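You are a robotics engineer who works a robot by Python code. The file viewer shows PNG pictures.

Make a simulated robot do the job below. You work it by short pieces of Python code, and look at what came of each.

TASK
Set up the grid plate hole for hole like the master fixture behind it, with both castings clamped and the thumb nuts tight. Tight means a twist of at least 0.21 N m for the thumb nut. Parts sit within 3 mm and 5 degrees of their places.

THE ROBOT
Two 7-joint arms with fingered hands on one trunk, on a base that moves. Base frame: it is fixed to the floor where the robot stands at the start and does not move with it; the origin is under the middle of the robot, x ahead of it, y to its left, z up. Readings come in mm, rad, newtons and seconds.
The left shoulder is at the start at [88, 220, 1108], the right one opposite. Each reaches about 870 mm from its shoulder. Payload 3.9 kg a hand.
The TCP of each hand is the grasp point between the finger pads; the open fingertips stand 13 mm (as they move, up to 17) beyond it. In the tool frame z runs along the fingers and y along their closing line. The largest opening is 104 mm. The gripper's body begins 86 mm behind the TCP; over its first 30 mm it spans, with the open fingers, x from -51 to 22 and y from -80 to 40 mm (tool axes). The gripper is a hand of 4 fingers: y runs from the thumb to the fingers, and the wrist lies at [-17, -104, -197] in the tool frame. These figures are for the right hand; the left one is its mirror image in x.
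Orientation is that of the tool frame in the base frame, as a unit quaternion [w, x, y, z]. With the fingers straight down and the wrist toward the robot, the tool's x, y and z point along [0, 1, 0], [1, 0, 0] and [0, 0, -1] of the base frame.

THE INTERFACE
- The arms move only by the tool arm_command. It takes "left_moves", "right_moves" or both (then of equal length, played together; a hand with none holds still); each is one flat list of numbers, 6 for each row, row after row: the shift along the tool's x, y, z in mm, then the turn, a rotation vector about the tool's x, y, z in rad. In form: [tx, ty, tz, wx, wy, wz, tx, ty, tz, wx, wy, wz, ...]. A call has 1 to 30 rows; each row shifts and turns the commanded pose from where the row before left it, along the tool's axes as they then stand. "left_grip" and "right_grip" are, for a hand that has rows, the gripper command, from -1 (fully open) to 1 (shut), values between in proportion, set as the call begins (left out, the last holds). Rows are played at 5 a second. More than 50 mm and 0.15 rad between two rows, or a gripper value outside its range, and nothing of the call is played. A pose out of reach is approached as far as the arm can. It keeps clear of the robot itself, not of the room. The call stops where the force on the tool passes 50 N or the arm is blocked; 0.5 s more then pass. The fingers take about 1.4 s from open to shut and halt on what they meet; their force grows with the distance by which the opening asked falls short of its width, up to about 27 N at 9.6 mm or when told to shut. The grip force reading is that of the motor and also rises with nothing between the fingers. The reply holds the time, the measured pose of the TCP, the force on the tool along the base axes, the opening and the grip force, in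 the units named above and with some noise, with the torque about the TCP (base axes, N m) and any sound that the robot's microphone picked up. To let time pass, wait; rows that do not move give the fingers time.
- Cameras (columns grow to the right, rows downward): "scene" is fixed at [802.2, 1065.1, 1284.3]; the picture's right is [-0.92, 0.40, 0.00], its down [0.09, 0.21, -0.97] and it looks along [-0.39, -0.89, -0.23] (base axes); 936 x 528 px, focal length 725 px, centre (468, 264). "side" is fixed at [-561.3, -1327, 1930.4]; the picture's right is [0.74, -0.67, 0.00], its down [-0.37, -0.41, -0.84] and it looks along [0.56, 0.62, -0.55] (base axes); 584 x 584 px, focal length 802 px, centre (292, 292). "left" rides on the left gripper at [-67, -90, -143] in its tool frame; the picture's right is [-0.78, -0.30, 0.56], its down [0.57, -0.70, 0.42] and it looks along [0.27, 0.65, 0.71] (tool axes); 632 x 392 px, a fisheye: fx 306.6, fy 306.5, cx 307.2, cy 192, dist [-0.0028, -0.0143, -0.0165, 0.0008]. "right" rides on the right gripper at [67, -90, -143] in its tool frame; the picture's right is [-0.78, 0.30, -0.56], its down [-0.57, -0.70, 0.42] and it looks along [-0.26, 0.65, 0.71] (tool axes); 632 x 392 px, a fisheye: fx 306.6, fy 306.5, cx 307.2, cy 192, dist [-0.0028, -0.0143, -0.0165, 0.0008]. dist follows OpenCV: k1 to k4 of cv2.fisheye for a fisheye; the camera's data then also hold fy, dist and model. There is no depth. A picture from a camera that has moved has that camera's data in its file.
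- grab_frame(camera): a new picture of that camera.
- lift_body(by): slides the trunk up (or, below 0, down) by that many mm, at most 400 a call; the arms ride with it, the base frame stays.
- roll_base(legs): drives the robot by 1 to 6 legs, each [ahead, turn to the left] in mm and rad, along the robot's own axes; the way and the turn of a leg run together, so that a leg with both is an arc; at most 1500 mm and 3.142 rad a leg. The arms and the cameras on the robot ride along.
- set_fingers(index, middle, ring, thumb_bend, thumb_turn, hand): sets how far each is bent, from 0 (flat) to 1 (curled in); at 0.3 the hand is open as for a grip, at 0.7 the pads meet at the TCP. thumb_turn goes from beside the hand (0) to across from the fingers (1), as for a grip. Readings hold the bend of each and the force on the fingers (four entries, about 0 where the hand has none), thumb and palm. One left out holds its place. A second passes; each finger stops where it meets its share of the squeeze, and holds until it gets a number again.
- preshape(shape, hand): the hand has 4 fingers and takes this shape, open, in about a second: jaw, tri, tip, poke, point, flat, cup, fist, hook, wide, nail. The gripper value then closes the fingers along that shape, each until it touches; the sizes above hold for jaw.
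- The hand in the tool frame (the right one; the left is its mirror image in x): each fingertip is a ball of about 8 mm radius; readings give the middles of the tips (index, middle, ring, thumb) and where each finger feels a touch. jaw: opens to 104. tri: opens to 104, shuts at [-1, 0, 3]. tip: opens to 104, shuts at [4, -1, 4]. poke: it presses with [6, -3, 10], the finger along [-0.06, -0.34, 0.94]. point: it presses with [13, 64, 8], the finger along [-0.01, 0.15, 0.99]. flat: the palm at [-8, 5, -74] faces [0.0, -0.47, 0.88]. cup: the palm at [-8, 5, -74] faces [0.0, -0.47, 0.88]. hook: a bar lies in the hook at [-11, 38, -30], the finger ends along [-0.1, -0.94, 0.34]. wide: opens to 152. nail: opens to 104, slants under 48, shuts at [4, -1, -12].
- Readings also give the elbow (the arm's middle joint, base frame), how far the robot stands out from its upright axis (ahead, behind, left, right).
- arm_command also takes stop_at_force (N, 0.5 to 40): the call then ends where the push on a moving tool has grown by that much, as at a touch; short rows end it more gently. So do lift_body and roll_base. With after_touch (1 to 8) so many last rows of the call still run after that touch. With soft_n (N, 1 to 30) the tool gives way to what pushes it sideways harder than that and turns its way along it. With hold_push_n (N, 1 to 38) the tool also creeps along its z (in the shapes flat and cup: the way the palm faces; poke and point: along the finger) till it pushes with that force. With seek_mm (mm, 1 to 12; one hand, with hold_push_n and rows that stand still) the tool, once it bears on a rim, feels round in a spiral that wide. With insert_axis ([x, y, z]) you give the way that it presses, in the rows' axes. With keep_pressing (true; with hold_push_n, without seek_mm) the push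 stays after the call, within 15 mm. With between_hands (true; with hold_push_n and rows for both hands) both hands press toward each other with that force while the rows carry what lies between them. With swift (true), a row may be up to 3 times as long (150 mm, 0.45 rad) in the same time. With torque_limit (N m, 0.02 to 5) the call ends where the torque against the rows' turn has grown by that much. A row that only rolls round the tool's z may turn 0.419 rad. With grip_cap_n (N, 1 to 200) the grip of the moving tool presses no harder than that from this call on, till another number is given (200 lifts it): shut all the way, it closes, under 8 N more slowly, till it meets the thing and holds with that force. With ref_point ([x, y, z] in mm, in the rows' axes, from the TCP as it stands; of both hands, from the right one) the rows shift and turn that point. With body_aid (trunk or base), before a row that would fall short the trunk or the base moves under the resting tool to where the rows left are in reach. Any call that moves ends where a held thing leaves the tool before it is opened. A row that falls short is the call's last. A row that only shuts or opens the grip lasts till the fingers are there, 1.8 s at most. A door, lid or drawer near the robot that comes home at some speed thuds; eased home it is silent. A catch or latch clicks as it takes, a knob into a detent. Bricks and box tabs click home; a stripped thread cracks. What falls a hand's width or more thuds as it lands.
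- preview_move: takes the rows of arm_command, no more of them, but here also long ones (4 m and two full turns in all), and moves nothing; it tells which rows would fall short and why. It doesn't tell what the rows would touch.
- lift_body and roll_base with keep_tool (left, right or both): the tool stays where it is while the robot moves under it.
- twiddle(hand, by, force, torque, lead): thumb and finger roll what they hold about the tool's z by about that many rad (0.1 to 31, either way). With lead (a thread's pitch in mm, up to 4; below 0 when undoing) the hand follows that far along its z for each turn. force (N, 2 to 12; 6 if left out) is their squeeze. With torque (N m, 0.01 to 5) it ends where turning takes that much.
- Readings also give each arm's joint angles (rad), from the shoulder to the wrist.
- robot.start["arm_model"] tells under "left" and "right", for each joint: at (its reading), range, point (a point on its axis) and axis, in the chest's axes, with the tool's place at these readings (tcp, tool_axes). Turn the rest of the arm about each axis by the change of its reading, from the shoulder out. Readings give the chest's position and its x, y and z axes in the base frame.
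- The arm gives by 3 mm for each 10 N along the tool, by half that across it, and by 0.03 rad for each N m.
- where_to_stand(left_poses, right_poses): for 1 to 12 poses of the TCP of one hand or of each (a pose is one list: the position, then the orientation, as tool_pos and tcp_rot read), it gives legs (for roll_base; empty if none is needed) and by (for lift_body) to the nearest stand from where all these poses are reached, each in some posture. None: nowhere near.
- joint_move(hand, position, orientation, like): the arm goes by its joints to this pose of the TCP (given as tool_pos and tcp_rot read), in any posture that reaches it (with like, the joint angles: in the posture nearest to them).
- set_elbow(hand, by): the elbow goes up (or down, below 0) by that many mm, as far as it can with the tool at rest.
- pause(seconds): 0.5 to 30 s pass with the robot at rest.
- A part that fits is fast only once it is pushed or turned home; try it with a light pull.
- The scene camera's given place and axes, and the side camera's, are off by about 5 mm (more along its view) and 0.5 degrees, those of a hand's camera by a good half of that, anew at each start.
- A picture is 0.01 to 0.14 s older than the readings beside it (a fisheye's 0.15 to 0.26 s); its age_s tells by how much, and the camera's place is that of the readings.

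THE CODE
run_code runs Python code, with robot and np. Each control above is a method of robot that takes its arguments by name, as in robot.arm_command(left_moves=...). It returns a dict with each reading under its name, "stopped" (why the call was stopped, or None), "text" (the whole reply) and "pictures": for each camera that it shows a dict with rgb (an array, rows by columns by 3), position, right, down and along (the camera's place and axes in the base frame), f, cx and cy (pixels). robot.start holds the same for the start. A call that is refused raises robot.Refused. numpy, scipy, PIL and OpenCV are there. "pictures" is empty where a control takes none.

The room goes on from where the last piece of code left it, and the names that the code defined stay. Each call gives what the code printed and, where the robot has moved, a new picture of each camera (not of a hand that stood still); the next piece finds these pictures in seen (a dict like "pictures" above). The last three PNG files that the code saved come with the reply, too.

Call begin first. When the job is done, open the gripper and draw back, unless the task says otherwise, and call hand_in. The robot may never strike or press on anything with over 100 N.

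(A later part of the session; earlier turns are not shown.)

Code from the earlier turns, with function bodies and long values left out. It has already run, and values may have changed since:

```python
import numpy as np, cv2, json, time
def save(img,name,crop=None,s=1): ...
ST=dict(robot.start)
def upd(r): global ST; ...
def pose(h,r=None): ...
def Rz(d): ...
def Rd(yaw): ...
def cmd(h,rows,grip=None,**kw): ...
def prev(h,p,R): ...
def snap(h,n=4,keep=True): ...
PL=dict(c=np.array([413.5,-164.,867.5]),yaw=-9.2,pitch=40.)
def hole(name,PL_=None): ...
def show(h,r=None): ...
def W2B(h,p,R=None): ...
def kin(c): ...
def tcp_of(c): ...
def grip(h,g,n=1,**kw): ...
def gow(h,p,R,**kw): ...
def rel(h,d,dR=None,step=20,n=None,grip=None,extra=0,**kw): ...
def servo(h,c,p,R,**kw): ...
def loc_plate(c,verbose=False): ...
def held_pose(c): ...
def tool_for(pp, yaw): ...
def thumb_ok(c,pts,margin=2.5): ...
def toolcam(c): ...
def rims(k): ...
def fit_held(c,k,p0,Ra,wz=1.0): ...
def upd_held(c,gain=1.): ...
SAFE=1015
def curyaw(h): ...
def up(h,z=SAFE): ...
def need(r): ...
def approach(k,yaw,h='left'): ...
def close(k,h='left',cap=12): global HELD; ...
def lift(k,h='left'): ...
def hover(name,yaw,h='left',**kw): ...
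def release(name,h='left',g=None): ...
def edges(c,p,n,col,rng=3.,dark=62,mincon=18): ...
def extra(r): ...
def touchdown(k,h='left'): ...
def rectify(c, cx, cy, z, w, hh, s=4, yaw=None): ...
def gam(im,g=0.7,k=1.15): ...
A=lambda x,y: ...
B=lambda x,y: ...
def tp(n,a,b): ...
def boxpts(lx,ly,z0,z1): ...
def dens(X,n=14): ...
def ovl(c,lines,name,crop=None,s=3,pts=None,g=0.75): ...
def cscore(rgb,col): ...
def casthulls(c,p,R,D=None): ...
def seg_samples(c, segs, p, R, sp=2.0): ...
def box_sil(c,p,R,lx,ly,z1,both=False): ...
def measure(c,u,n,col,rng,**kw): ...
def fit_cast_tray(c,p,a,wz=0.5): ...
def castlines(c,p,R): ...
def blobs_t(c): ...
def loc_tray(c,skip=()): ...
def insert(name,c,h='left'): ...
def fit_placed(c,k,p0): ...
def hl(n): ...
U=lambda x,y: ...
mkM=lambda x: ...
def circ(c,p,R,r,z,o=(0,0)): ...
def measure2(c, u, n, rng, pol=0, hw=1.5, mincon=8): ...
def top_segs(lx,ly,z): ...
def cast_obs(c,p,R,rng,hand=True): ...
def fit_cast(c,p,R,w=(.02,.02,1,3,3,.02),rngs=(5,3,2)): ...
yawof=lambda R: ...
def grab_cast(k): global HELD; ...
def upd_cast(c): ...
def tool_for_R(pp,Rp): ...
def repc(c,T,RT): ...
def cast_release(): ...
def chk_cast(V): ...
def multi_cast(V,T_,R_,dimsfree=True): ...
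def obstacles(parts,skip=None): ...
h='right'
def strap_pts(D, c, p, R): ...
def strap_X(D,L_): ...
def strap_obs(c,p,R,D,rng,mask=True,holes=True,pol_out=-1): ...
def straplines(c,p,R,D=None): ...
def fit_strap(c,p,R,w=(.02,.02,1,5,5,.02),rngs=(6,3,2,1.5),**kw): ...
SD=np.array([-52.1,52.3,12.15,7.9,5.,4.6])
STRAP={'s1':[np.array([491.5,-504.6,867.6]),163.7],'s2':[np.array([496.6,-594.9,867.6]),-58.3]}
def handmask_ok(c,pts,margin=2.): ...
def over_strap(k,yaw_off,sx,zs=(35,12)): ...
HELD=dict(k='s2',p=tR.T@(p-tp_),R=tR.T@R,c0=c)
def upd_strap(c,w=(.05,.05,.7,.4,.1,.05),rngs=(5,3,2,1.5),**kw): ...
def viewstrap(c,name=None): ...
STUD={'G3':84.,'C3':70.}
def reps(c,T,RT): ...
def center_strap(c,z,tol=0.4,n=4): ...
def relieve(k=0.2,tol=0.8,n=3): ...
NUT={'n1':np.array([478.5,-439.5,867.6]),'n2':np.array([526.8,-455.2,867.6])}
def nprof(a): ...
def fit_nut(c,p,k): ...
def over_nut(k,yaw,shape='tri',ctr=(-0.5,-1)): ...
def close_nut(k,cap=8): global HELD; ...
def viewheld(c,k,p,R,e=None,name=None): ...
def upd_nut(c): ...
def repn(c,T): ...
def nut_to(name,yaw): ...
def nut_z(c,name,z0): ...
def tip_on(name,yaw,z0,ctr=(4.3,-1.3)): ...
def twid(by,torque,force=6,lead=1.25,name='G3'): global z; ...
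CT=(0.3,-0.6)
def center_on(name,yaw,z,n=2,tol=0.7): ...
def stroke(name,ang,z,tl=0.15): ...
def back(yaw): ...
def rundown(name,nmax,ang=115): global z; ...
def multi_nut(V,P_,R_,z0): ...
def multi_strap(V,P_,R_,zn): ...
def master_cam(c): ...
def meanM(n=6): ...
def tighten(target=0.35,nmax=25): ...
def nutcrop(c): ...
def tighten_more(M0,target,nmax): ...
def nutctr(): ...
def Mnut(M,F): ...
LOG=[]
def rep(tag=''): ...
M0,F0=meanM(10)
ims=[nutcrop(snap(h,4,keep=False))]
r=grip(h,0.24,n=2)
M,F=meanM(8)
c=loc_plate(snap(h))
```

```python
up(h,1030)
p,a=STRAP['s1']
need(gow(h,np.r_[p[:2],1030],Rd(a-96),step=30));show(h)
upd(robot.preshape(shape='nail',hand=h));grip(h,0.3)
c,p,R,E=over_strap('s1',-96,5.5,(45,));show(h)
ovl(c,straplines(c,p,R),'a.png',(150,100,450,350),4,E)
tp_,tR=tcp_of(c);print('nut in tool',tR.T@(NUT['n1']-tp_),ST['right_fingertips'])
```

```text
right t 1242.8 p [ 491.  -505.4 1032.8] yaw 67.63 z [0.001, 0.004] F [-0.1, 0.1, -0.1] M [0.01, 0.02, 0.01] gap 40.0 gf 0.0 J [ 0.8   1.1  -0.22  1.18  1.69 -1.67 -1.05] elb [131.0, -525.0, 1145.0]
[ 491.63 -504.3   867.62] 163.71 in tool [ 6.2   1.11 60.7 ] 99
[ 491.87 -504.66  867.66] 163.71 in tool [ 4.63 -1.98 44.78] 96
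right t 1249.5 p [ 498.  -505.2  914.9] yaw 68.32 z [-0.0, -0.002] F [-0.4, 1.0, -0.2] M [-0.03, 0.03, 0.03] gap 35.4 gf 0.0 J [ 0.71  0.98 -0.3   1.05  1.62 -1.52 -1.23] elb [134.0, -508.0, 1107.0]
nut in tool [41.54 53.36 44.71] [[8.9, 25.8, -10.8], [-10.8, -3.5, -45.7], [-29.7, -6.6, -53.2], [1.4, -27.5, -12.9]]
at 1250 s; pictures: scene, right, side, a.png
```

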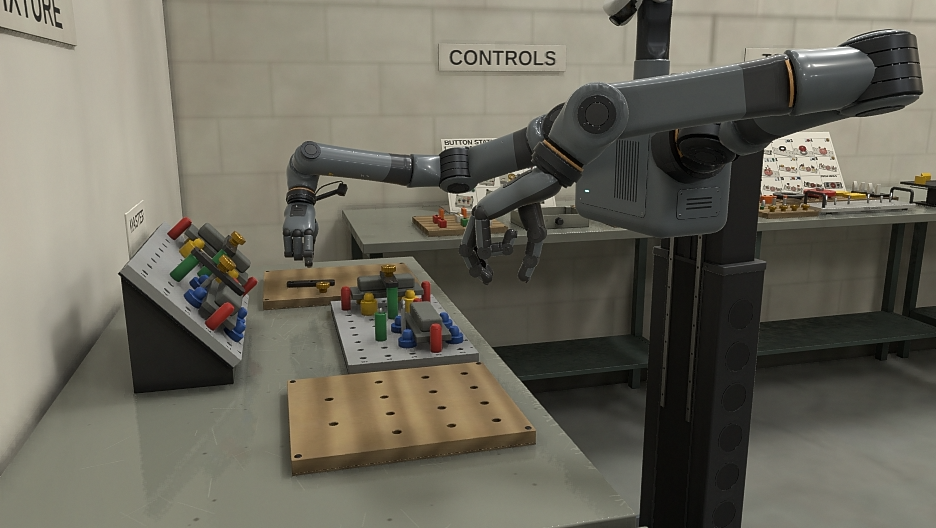

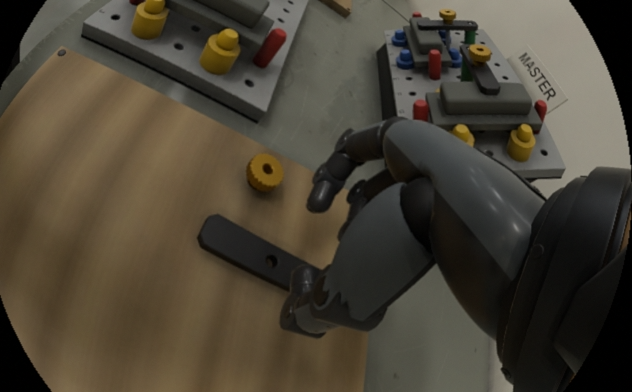

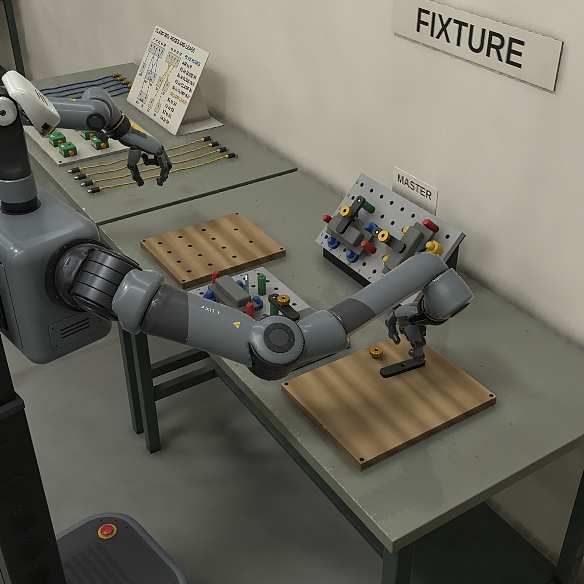

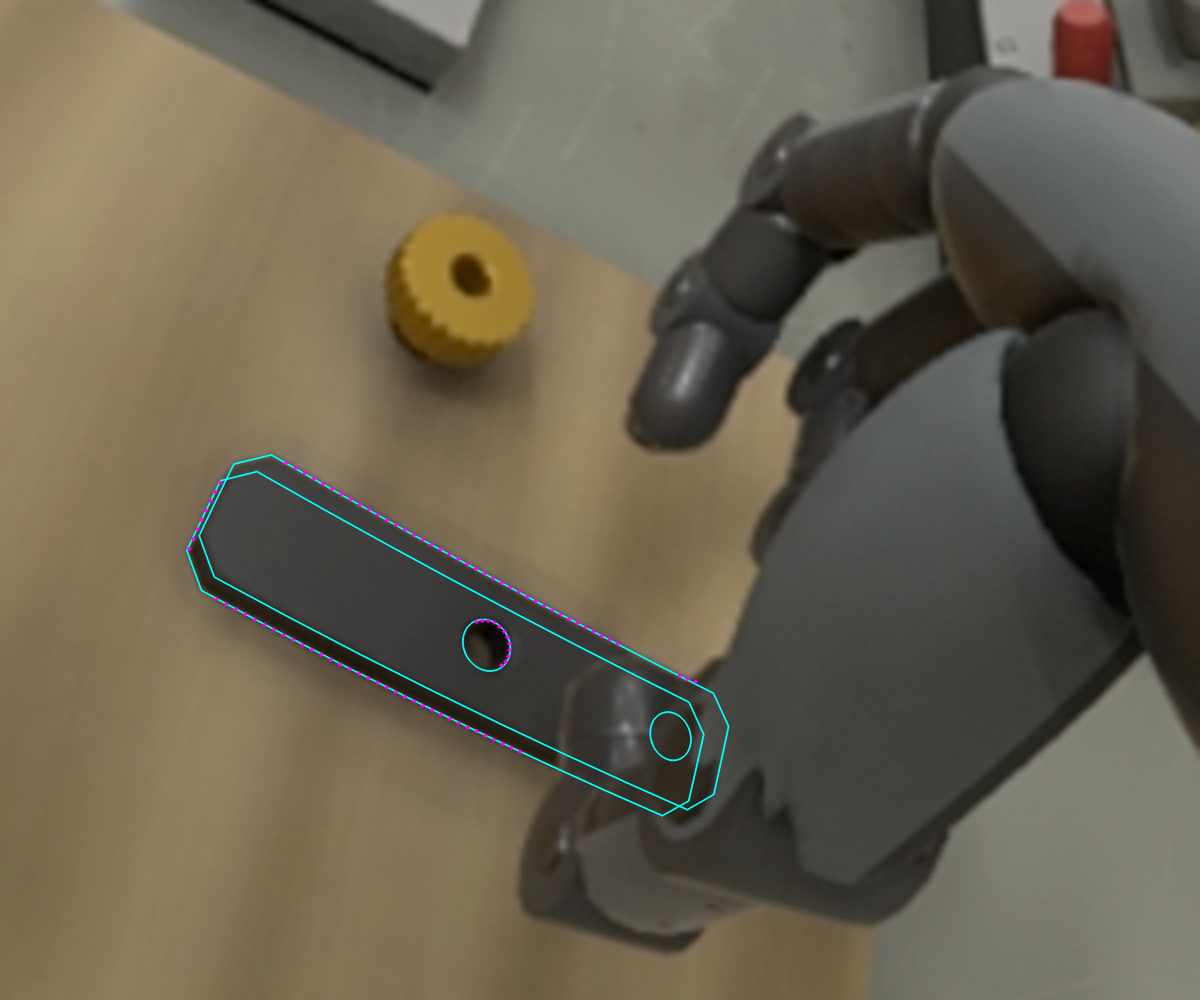

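```python
for z_ in (25,8):
    a=yawof(R);Rg=Rd(a-96);need(servo(h,c,p-Rg@[5.5,-1,0]+[0,0,z_],Rg,step=6,stop_at_force=3))
    c=kin(snap(h));p,R,x,E=fit_strap(c,p,R);tp_,tR=tcp_of(c);print(p,round(yawof(R),2),'in tool',tR.T@(p-tp_),len(E))
ovl(c,straplines(c,p,R),'a.png',(150,100,450,350),4,E);show(h)
```

```text
[ 492.98 -505.24  869.09] 163.71 in tool [ 5.21 -1.04 24.84] 95
[ 492.63 -505.09  868.24] 163.68 in tool [ 4.68 -0.84  8.41] 84
right t 1252.8 p [ 498.4 -506.8  879.1] yaw 67.85 z [-0.005, -0.003] F [-0.9, 0.3, 0.4] M [0.02, 0.02, 0.05] gap 35.4 gf 0.1 J [ 0.7   0.94 -0.31  0.99  1.6  -1.48 -1.28] elb [140.0, -505.0, 1098.0]
at 1253 s; pictures: scene, right, side, a.png
```

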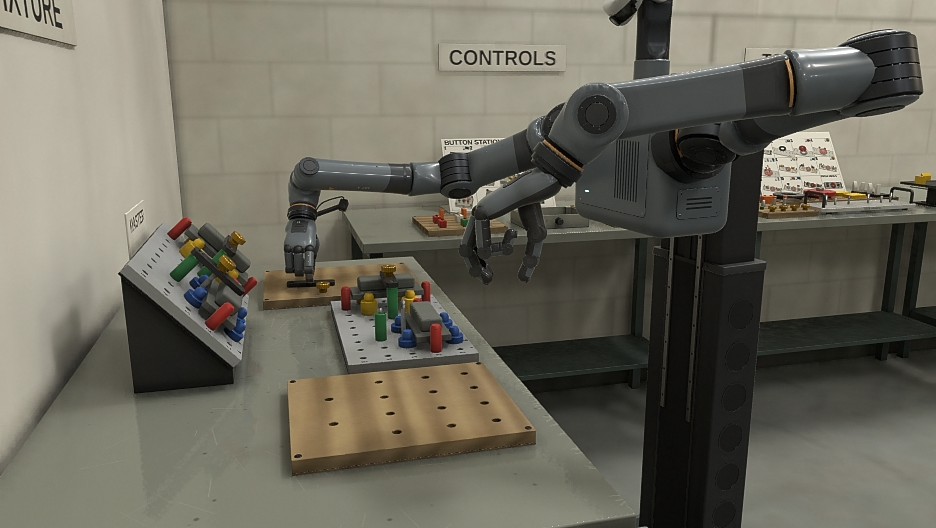

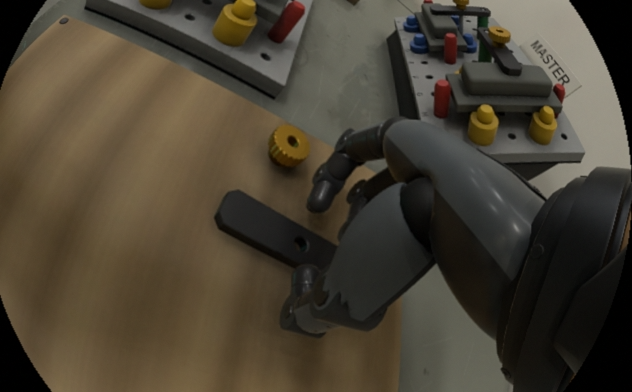

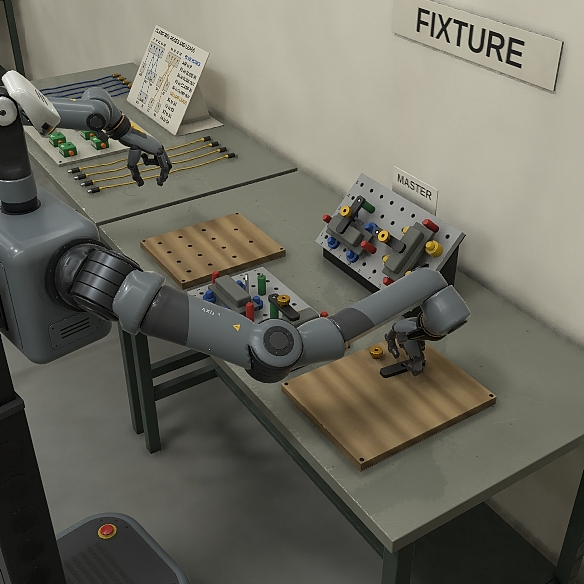

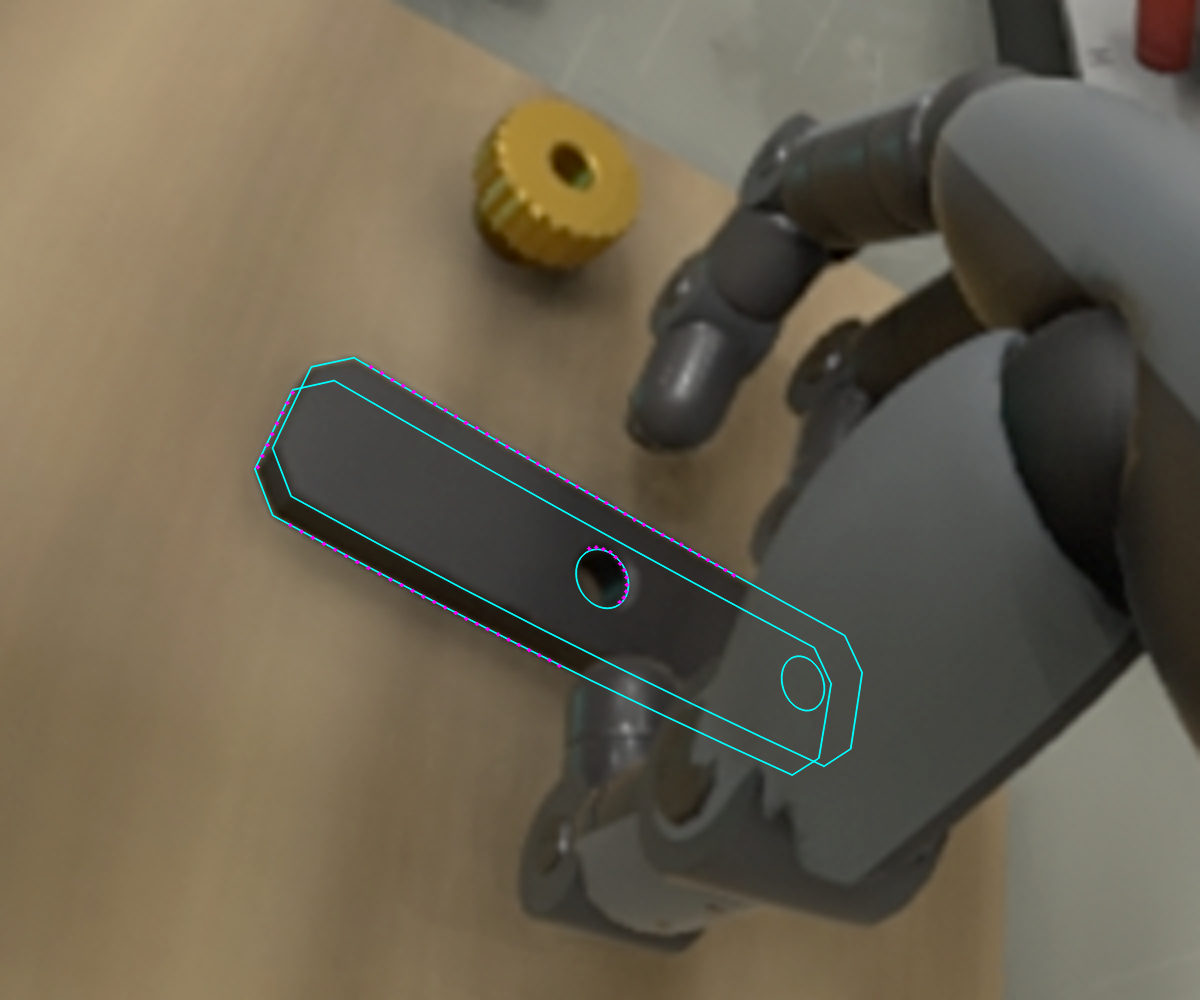

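```python
rel(h,[0,0,-7],step=2,stop_at_force=2);show(h)
r=cmd(h,[[0]*6]*6,hold_push_n=3);show(h);print(extra(r))
r=cmd(h,[[0]*6]*5,1,grip_cap_n=5,hold_push_n=3);show(h);print(extra(r),r['right_fingertips'],r['right_finger forces'],r.get('right_touch'))
c=kin(snap(h));p,R,x,E=fit_strap(c,p,R);tp_,tR=tcp_of(c);print(p,round(yawof(R),2),'in tool',tR.T@(p-tp_),len(E))
print('s2 HELD was',HELD.get('k'))
HELD=dict(k='s1',p=tR.T@(p-tp_),R=tR.T@R);HELD['p0'],HELD['R0']=HELD['p'].copy(),HELD['R'].copy()
ovl(c,straplines(c,p,R),'a.png',(150,100,450,350),4,E)
```

```text
right t 1254.0 p [ 499.8 -507.5  871.8] yaw 67.85 z [-0.005, -0.003] F [0.1, -1.1, 0.3] M [-0.02, 0.01, 0.01] gap 35.4 gf 0.0 J [ 0.7   0.92 -0.31  0.96  1.59 -1.47 -1.3 ] elb [139.0, -499.0, 1095.0]
right t 1255.4 p [ 498.4 -505.8  866.2] yaw 67.85 z [-0.002, -0.002] F [1.2, 0.9, 2.5] M [0.05, 0.06, -0.01] gap 35.6 gf 0.0 J [ 0.7   0.92 -0.32  0.95  1.59 -1.46 -1.31] elb [141.0, -497.0, 1090.0]
[]
right t 1256.9 p [ 498.5 -507.4  864.8] yaw 67.85 z [-0.005, -0.003] F [0.3, 0.7, 2.3] M [0.05, 0.04, 0.02] gap 21.0 gf 5.3 J [ 0.7   0.92 -0.32  0.95  1.59 -1.46 -1.31] elb [141.0, -497.0, 1090.0]
[] [[9.5, 15.9, -11.6], [-10.8, -2.8, -49.8], [-30.2, -6.3, -57.6], [0.3, -20.3, -13.4]] [6.3, 0.0, 0.0, 0.0, 5.2, 0.0] [[7.8, 12.6, -10.4], None, None, [2.7, -13.0, -12.7]]
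[ 492.23 -505.36  868.22] 165.25 in tool [ 5.31 -0.79 -5.77] 62
s2 HELD was n2
at 1257 s; pictures: scene, right, side, a.png
```

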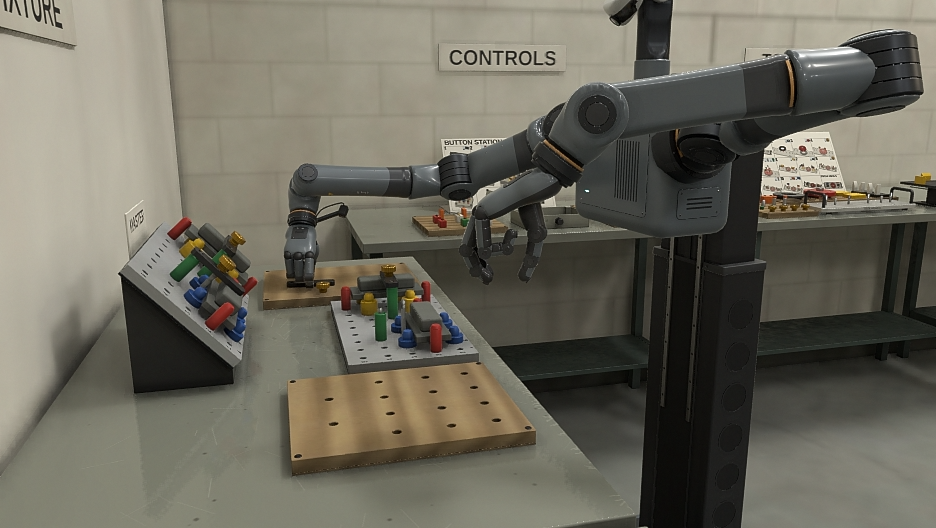

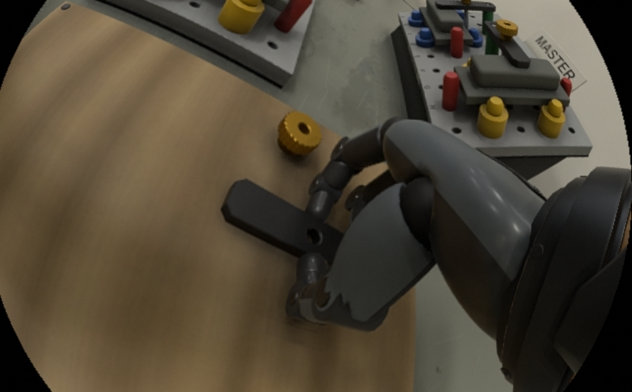

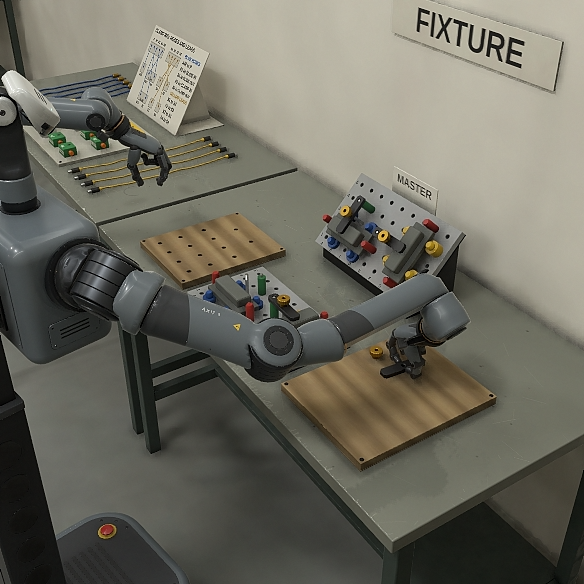

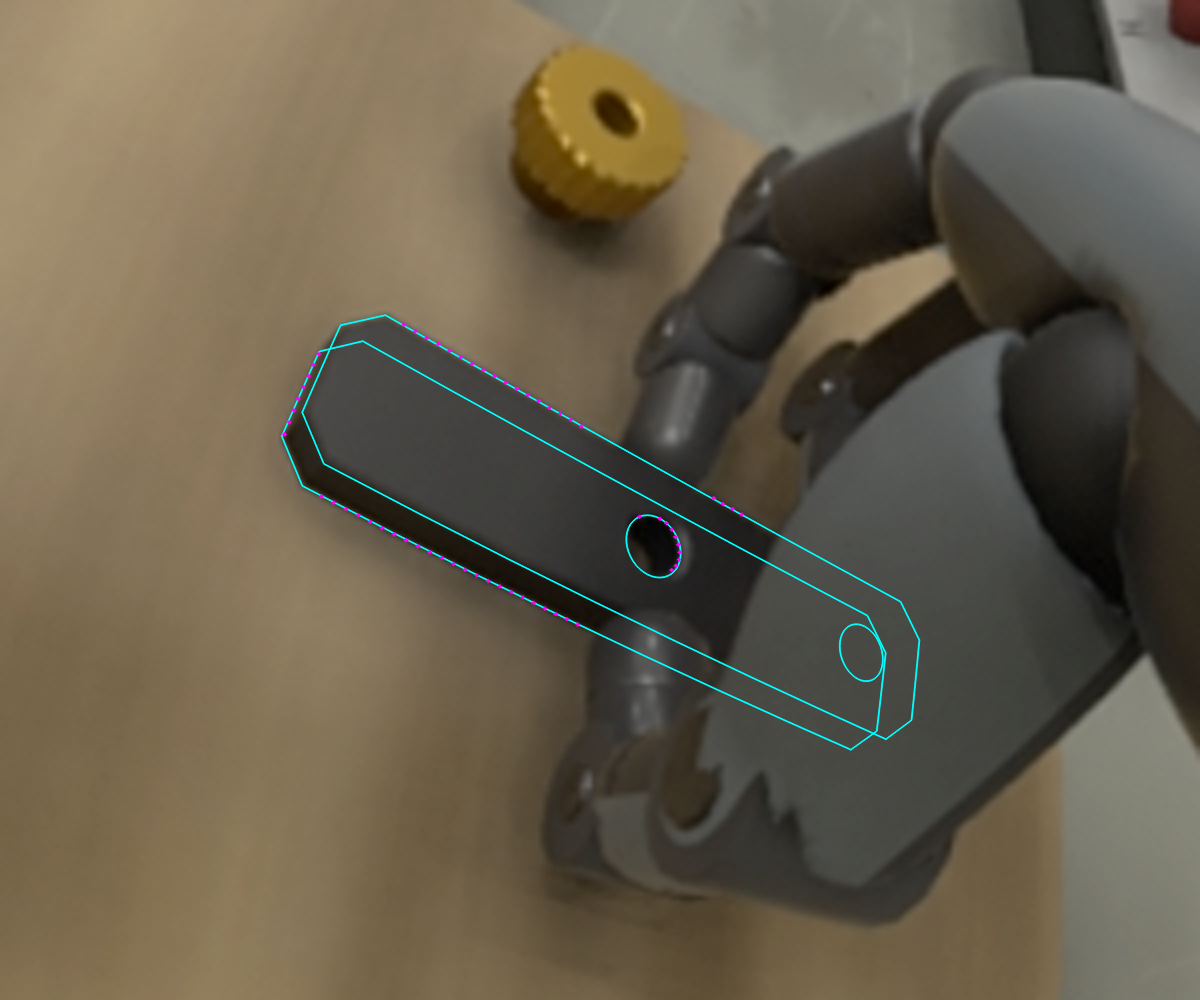

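```python
rel(h,[0,0,16],step=8);show(h)
c=kin(snap(h));print(upd_strap(c));print(ST['right_mean force'],ST['right_finger forces'],ST['right_fingertips'])
r=grip(h,1,n=2,grip_cap_n=9);c=kin(snap(h));print(upd_strap(c));print(ST['right_mean force'],ST['right_finger forces'],ST['right_fingertips'])
viewstrap(c,'a.png');
```

```text
right t 1258.3 p [ 497.3 -507.4  880.1] yaw 67.85 z [-0.003, -0.004] F [0.1, 0.3, -1.6] M [-0.02, -0.02, -0.01] gap 20.2 gf 5.0 J [ 0.7   0.94 -0.3   0.99  1.59 -1.48 -1.28] elb [139.0, -500.0, 1096.0]
(array([ 4.56, -0.26, -4.18]), array([-0.07,  3.23,  2.68]), 44)
[0.08, 0.03, -1.65] [4.3, 0.0, 0.1, 0.0, 4.1, 0.0] [[9.5, 15.9, -11.6], [-10.4, -2.7, -54.6], [-30.0, -5.2, -62.1], [0.4, -19.5, -12.7]]
(array([ 4.4 , -0.6 , -4.15]), array([-0.02,  3.34,  3.12]), 41)
[-0.18, -0.11, -1.87] [7.9, 0.1, 0.0, 0.0, 7.9, 0.0] [[8.9, 15.1, -12.0], [-10.9, -2.0, -57.1], [-30.0, -4.5, -63.7], [0.4, -19.5, -12.7]]
at 1260 s; pictures: scene, right, side, a.png
```

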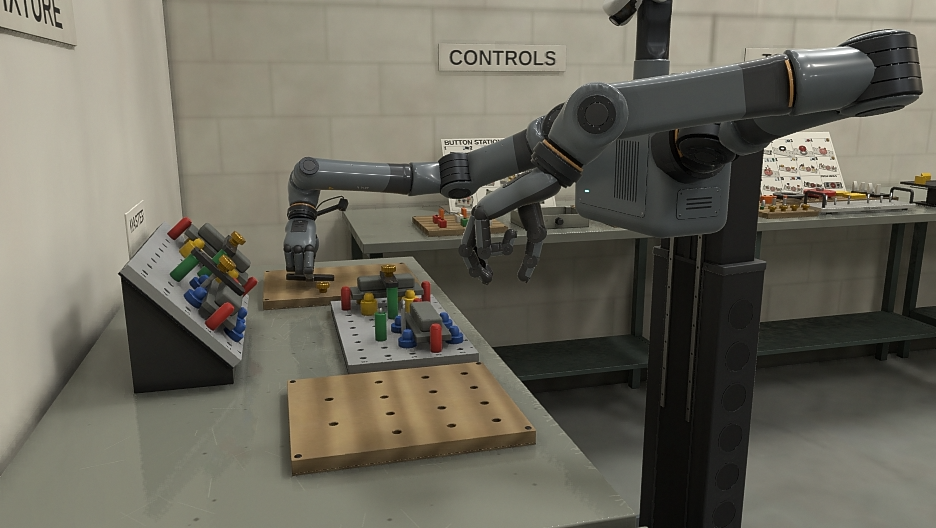

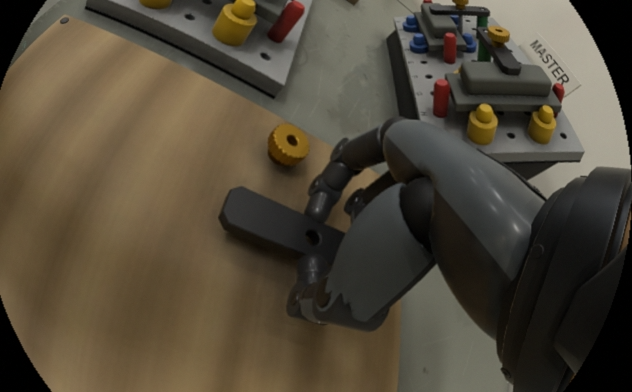

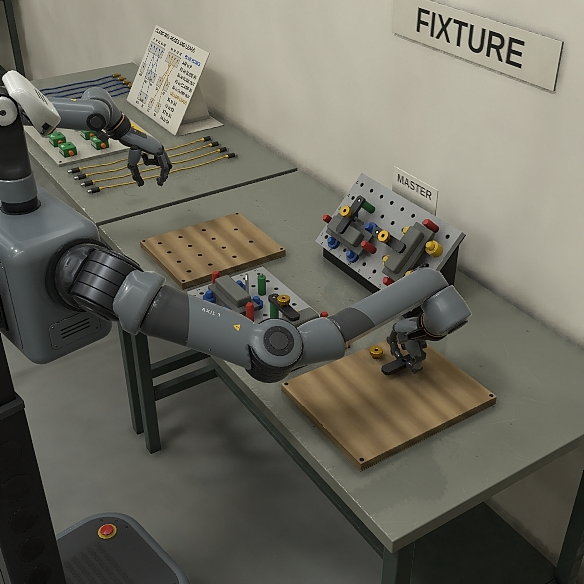

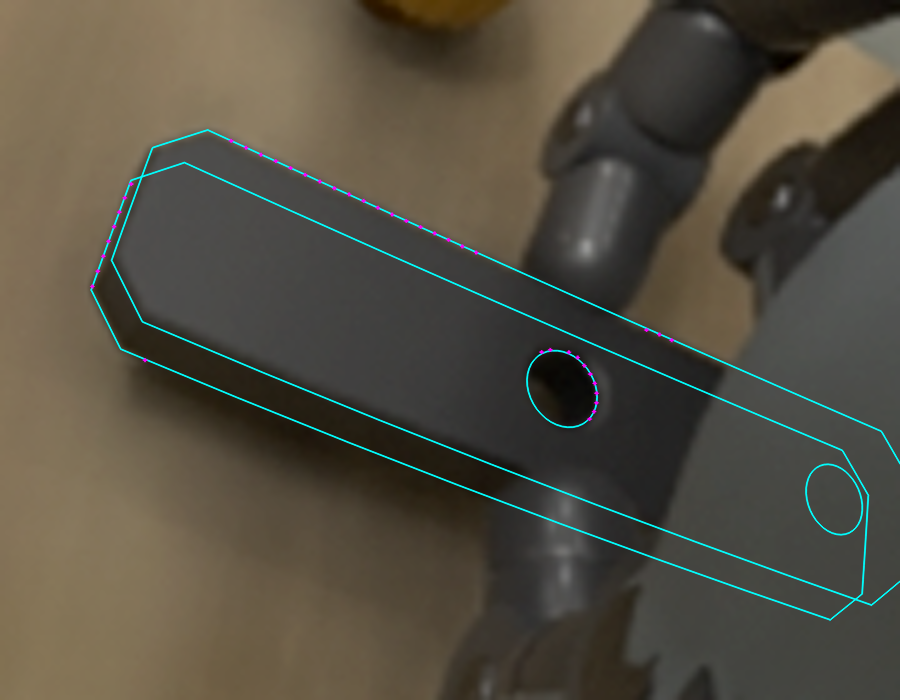

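```python
T=hole('C3')+[0,0,48];RT=Rz(PL['yaw']+180)
pt,Rt=tool_for_R(T+[0,0,60],RT);print(prev(h,*W2B(h,pt,Rt)))
up(h,1005)
need(gow(h,np.r_[pt[:2],1005],Rt,step=30));show(h)
c=loc_plate(snap(h,3));print(upd_strap(c));reps(c,T,RT);viewstrap(c,'a.png');print(ST['right_finger forces'],ST['right_fingertips'])
```

```text
every row is in reach
right fingertips at the last pose, as now bent (base frame): [[419.0, -69.0, 987.0], [435.0, -92.0, 1031.0], [453.0, -100.0, 1037.0], [416.0, -104.0, 988.0]]
right t 1265.0 p [ 421.4  -85.7 1009.3] yaw 70.20 z [-0.064, 0.017] F [0.9, -0.5, -0.9] M [0.01, 0.01, 0.0] gap 18.8 gf 8.9 J [ 0.84  0.69 -0.63  1.92  1.31 -1.38 -0.1 ] elb [190.0, -430.0, 1078.0]
(array([ 4.26, -0.88, -3.98]), array([-0.02,  4.31,  2.87]), 63)
  holes 8 rms 0.09 stud [-2.4   0.38 94.07] heel [-2.41  0.09 94.71] rot [-0.47  0.92 -0.41] F [-0.6, -0.17, -1.75]
[8.4, 0.0, 0.1, 0.0, 8.4, 0.0] [[8.9, 15.1, -12.0], [-10.9, -2.0, -57.1], [-30.0, -4.5, -63.7], [-0.1, -20.3, -12.6]]
at 1266 s; pictures: scene, right, side, a.png
```

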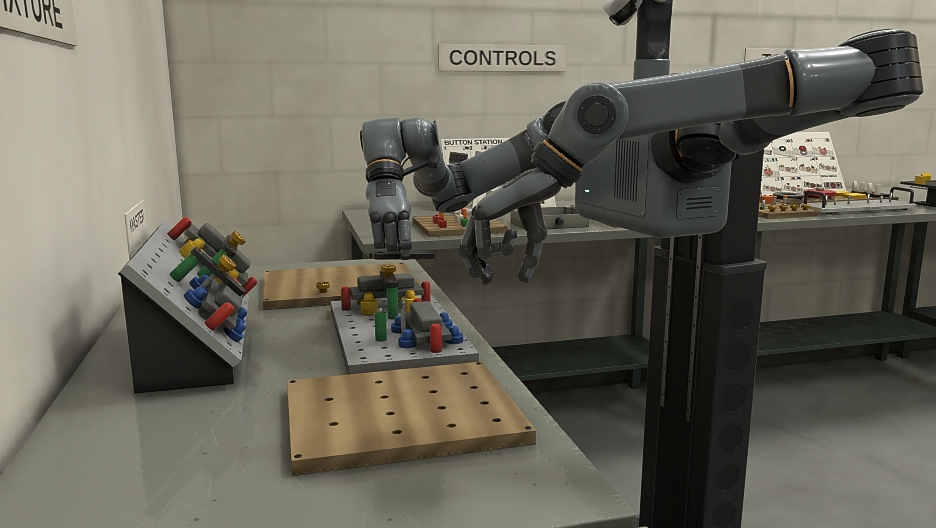

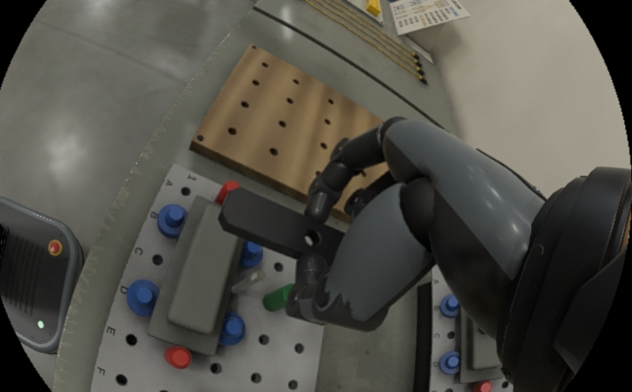

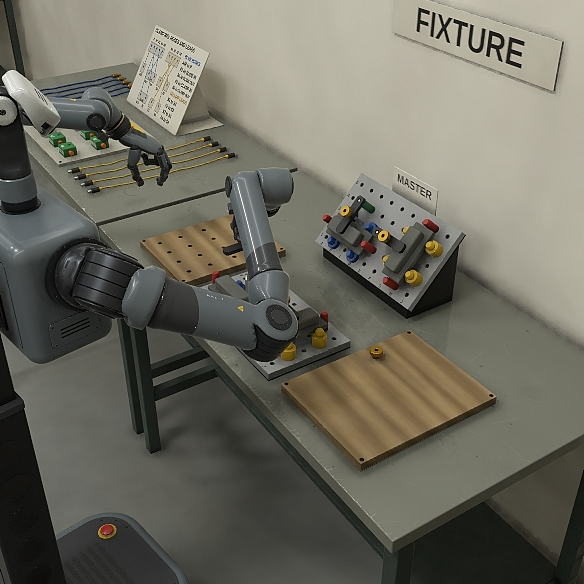

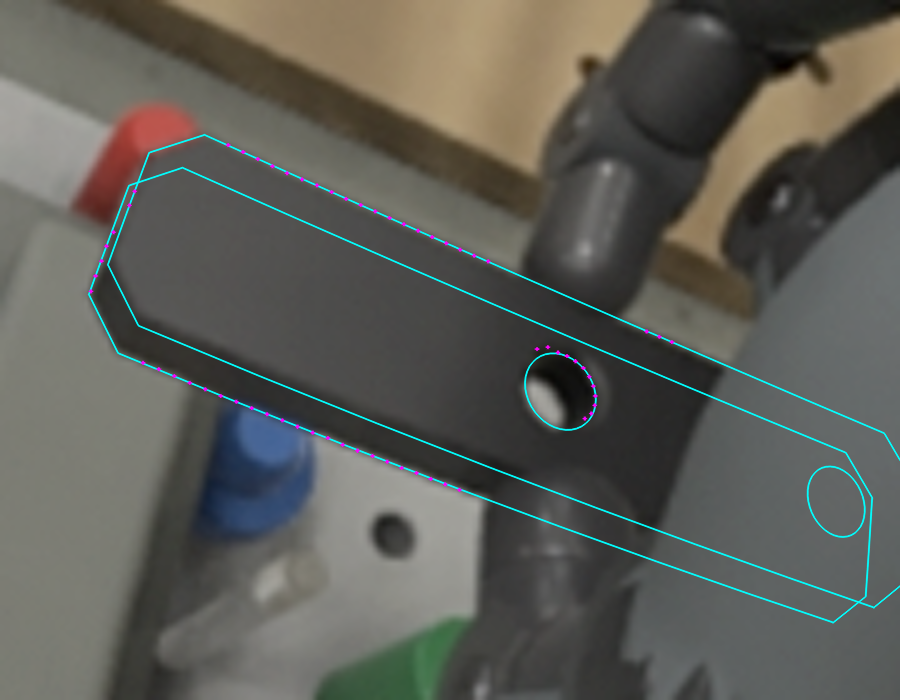

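```python
need(servo(h,c,*tool_for_R(T+[0,0,45],RT),step=12,stop_at_force=3));c=loc_plate(snap(h,3));print(upd_strap(c));reps(c,T,RT)
need(servo(h,c,*tool_for_R(T+[0,0,28],RT),step=6,stop_at_force=2.5));c=loc_plate(snap(h,3));print(upd_strap(c));reps(c,T,RT)
c=center_strap(c,26);viewstrap(c,'a.png')
sc=np.mean([robot.grab_frame(camera='scene')['pictures']['scene']['rgb'].astype(float) for i in range(6)],0).astype(np.uint8)
save(gam(sc,.7,1.1)[260:350,350:470],'b.png',s=9)
```

```text
(array([ 4.28, -0.93, -3.97]), array([-0.04,  4.21,  2.86]), 58)
  holes 7 rms 0.13 stud [ 0.23 -1.15 45.73] heel [ 0.23 -1.06 45.67] rot [ 0.44 -0.08  0.12] F [-0.06, -0.34, -1.96]
(array([ 4.28, -0.96, -3.97]), array([-0.1 ,  4.08,  3.  ]), 64)
  holes 6 rms 0.10 stud [ 0.54 -0.35 28.31] heel [ 0.54 -0.21 28.26] rot [-0.18 -0.08  0.21] F [-0.19, 0.14, -1.39]
  holes 5 rms 0.10 stud [-0.22  0.01 25.59] heel [-0.23  0.16 25.68] rot [-0.4   0.13  0.22] F [0.16, 0.14, -1.51]
at 1271 s; pictures: scene, right, side, a.png, b.png
```

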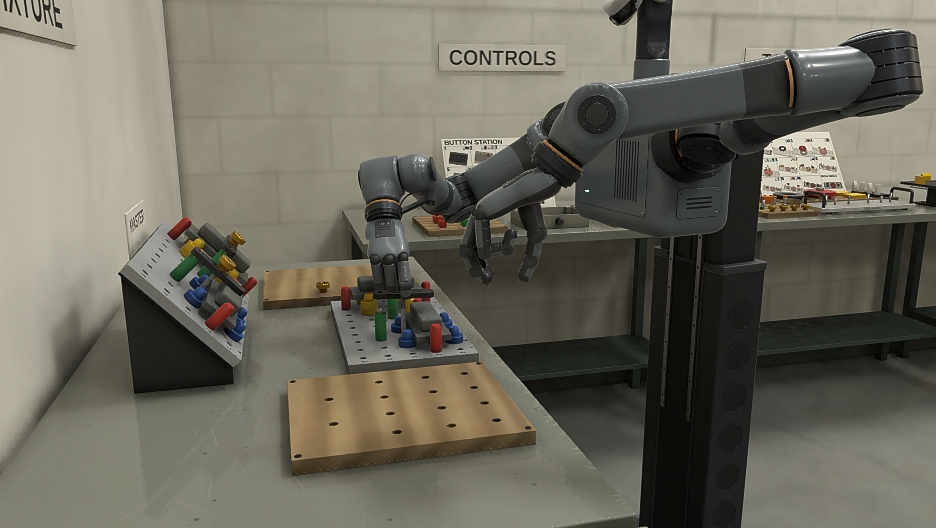

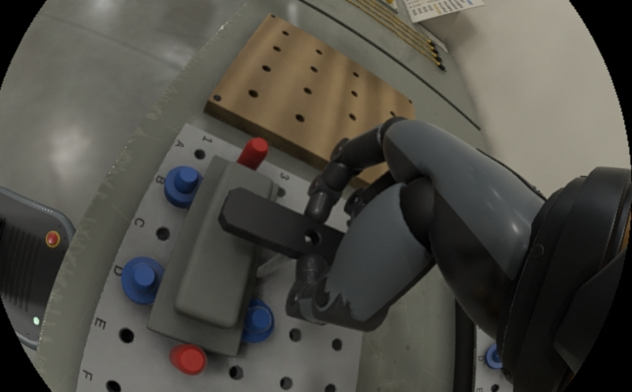

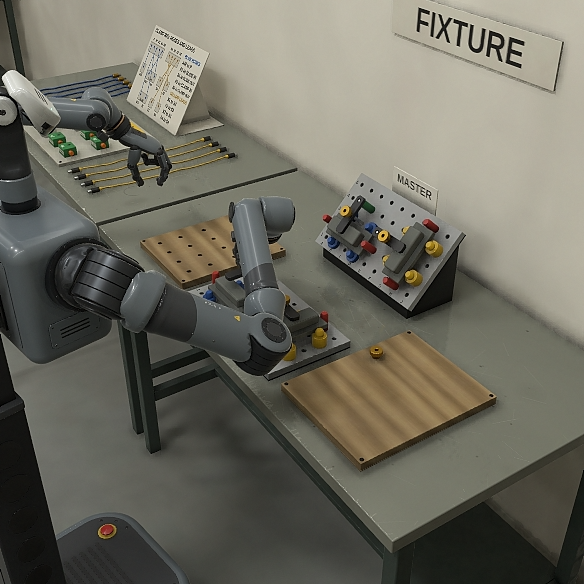

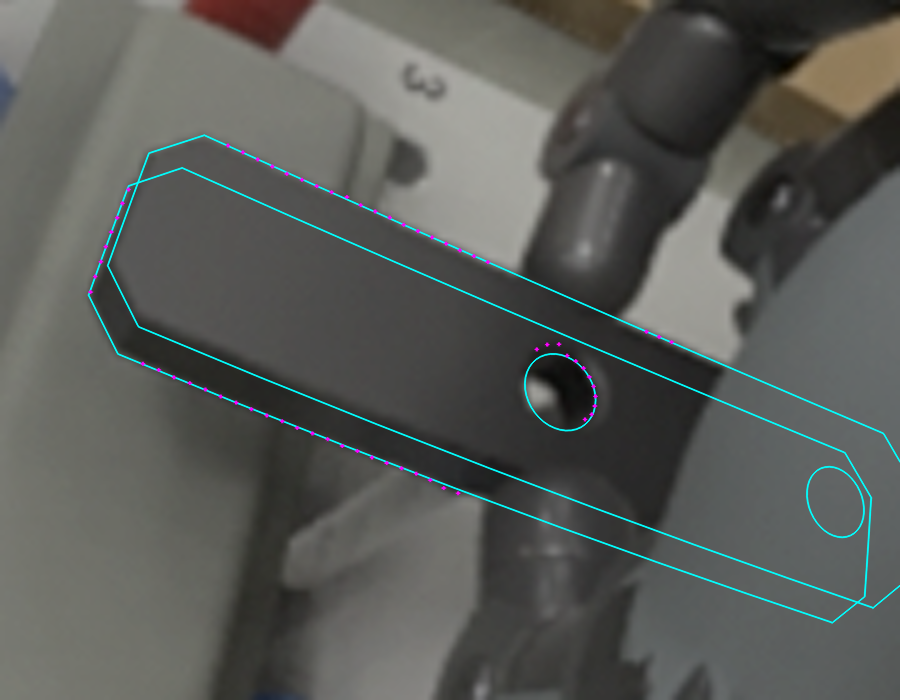

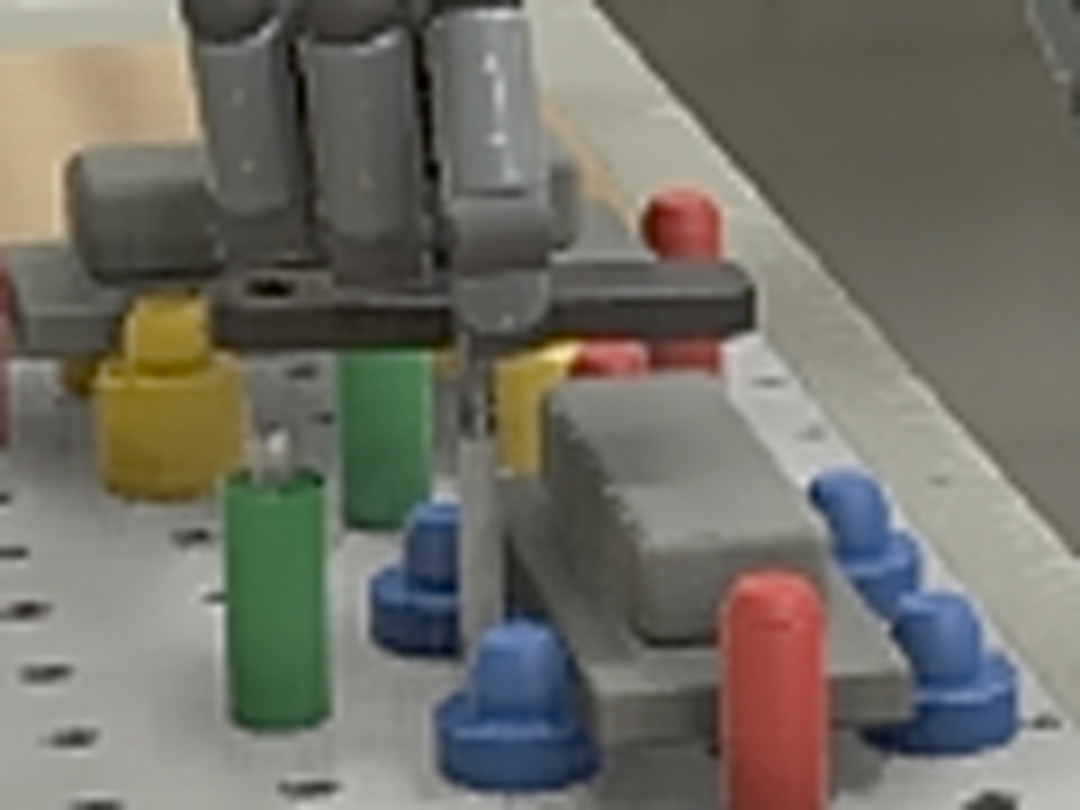

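```python
def scview(name='b.png',box=(260,350,350,470),s=9):
    sc=np.mean([robot.grab_frame(camera='scene')['pictures']['scene']['rgb'].astype(float) for i in range(6)],0).astype(np.uint8)
    save(gam(sc,.7,1.1)[box[0]:box[1],box[2]:box[3]],name,s=s)
for i in range(2):
    r=rel(h,[0,0,-7],step=1,stop_at_force=2.5);c=loc_plate(snap(h,3));print(upd_strap(c));d,dh,rv=reps(c,T,RT)
    if r['stopped']:break
viewstrap(c,'a.png');scview()
```

```text
(array([ 4.24, -0.92, -3.96]), array([-0.16,  4.27,  3.36]), 55)
  holes 4 rms 0.06 stud [ 0.06  0.23 18.57] heel [ 0.05  0.65 18.72] rot [-0.38  0.21  0.6 ] F [0.09, 0.16, -1.56]
STOPPED: stopped in row 7 (right hand): the force on the tool changed by as much as was asked; the commanded pose now lies on the row's line, as far along as the tool got
(array([ 3.79, -1.13, -4.7 ]), array([-0.07,  6.19,  4.06]), 52)
  holes 4 rms 0.01 stud [ 0.44 -0.03 12.63] heel [ 0.4   0.88 14.11] rot [-0.23  2.13  1.31] F [0.28, 0.27, -1.57]
at 1276 s; pictures: scene, right, side, a.png, b.png
```

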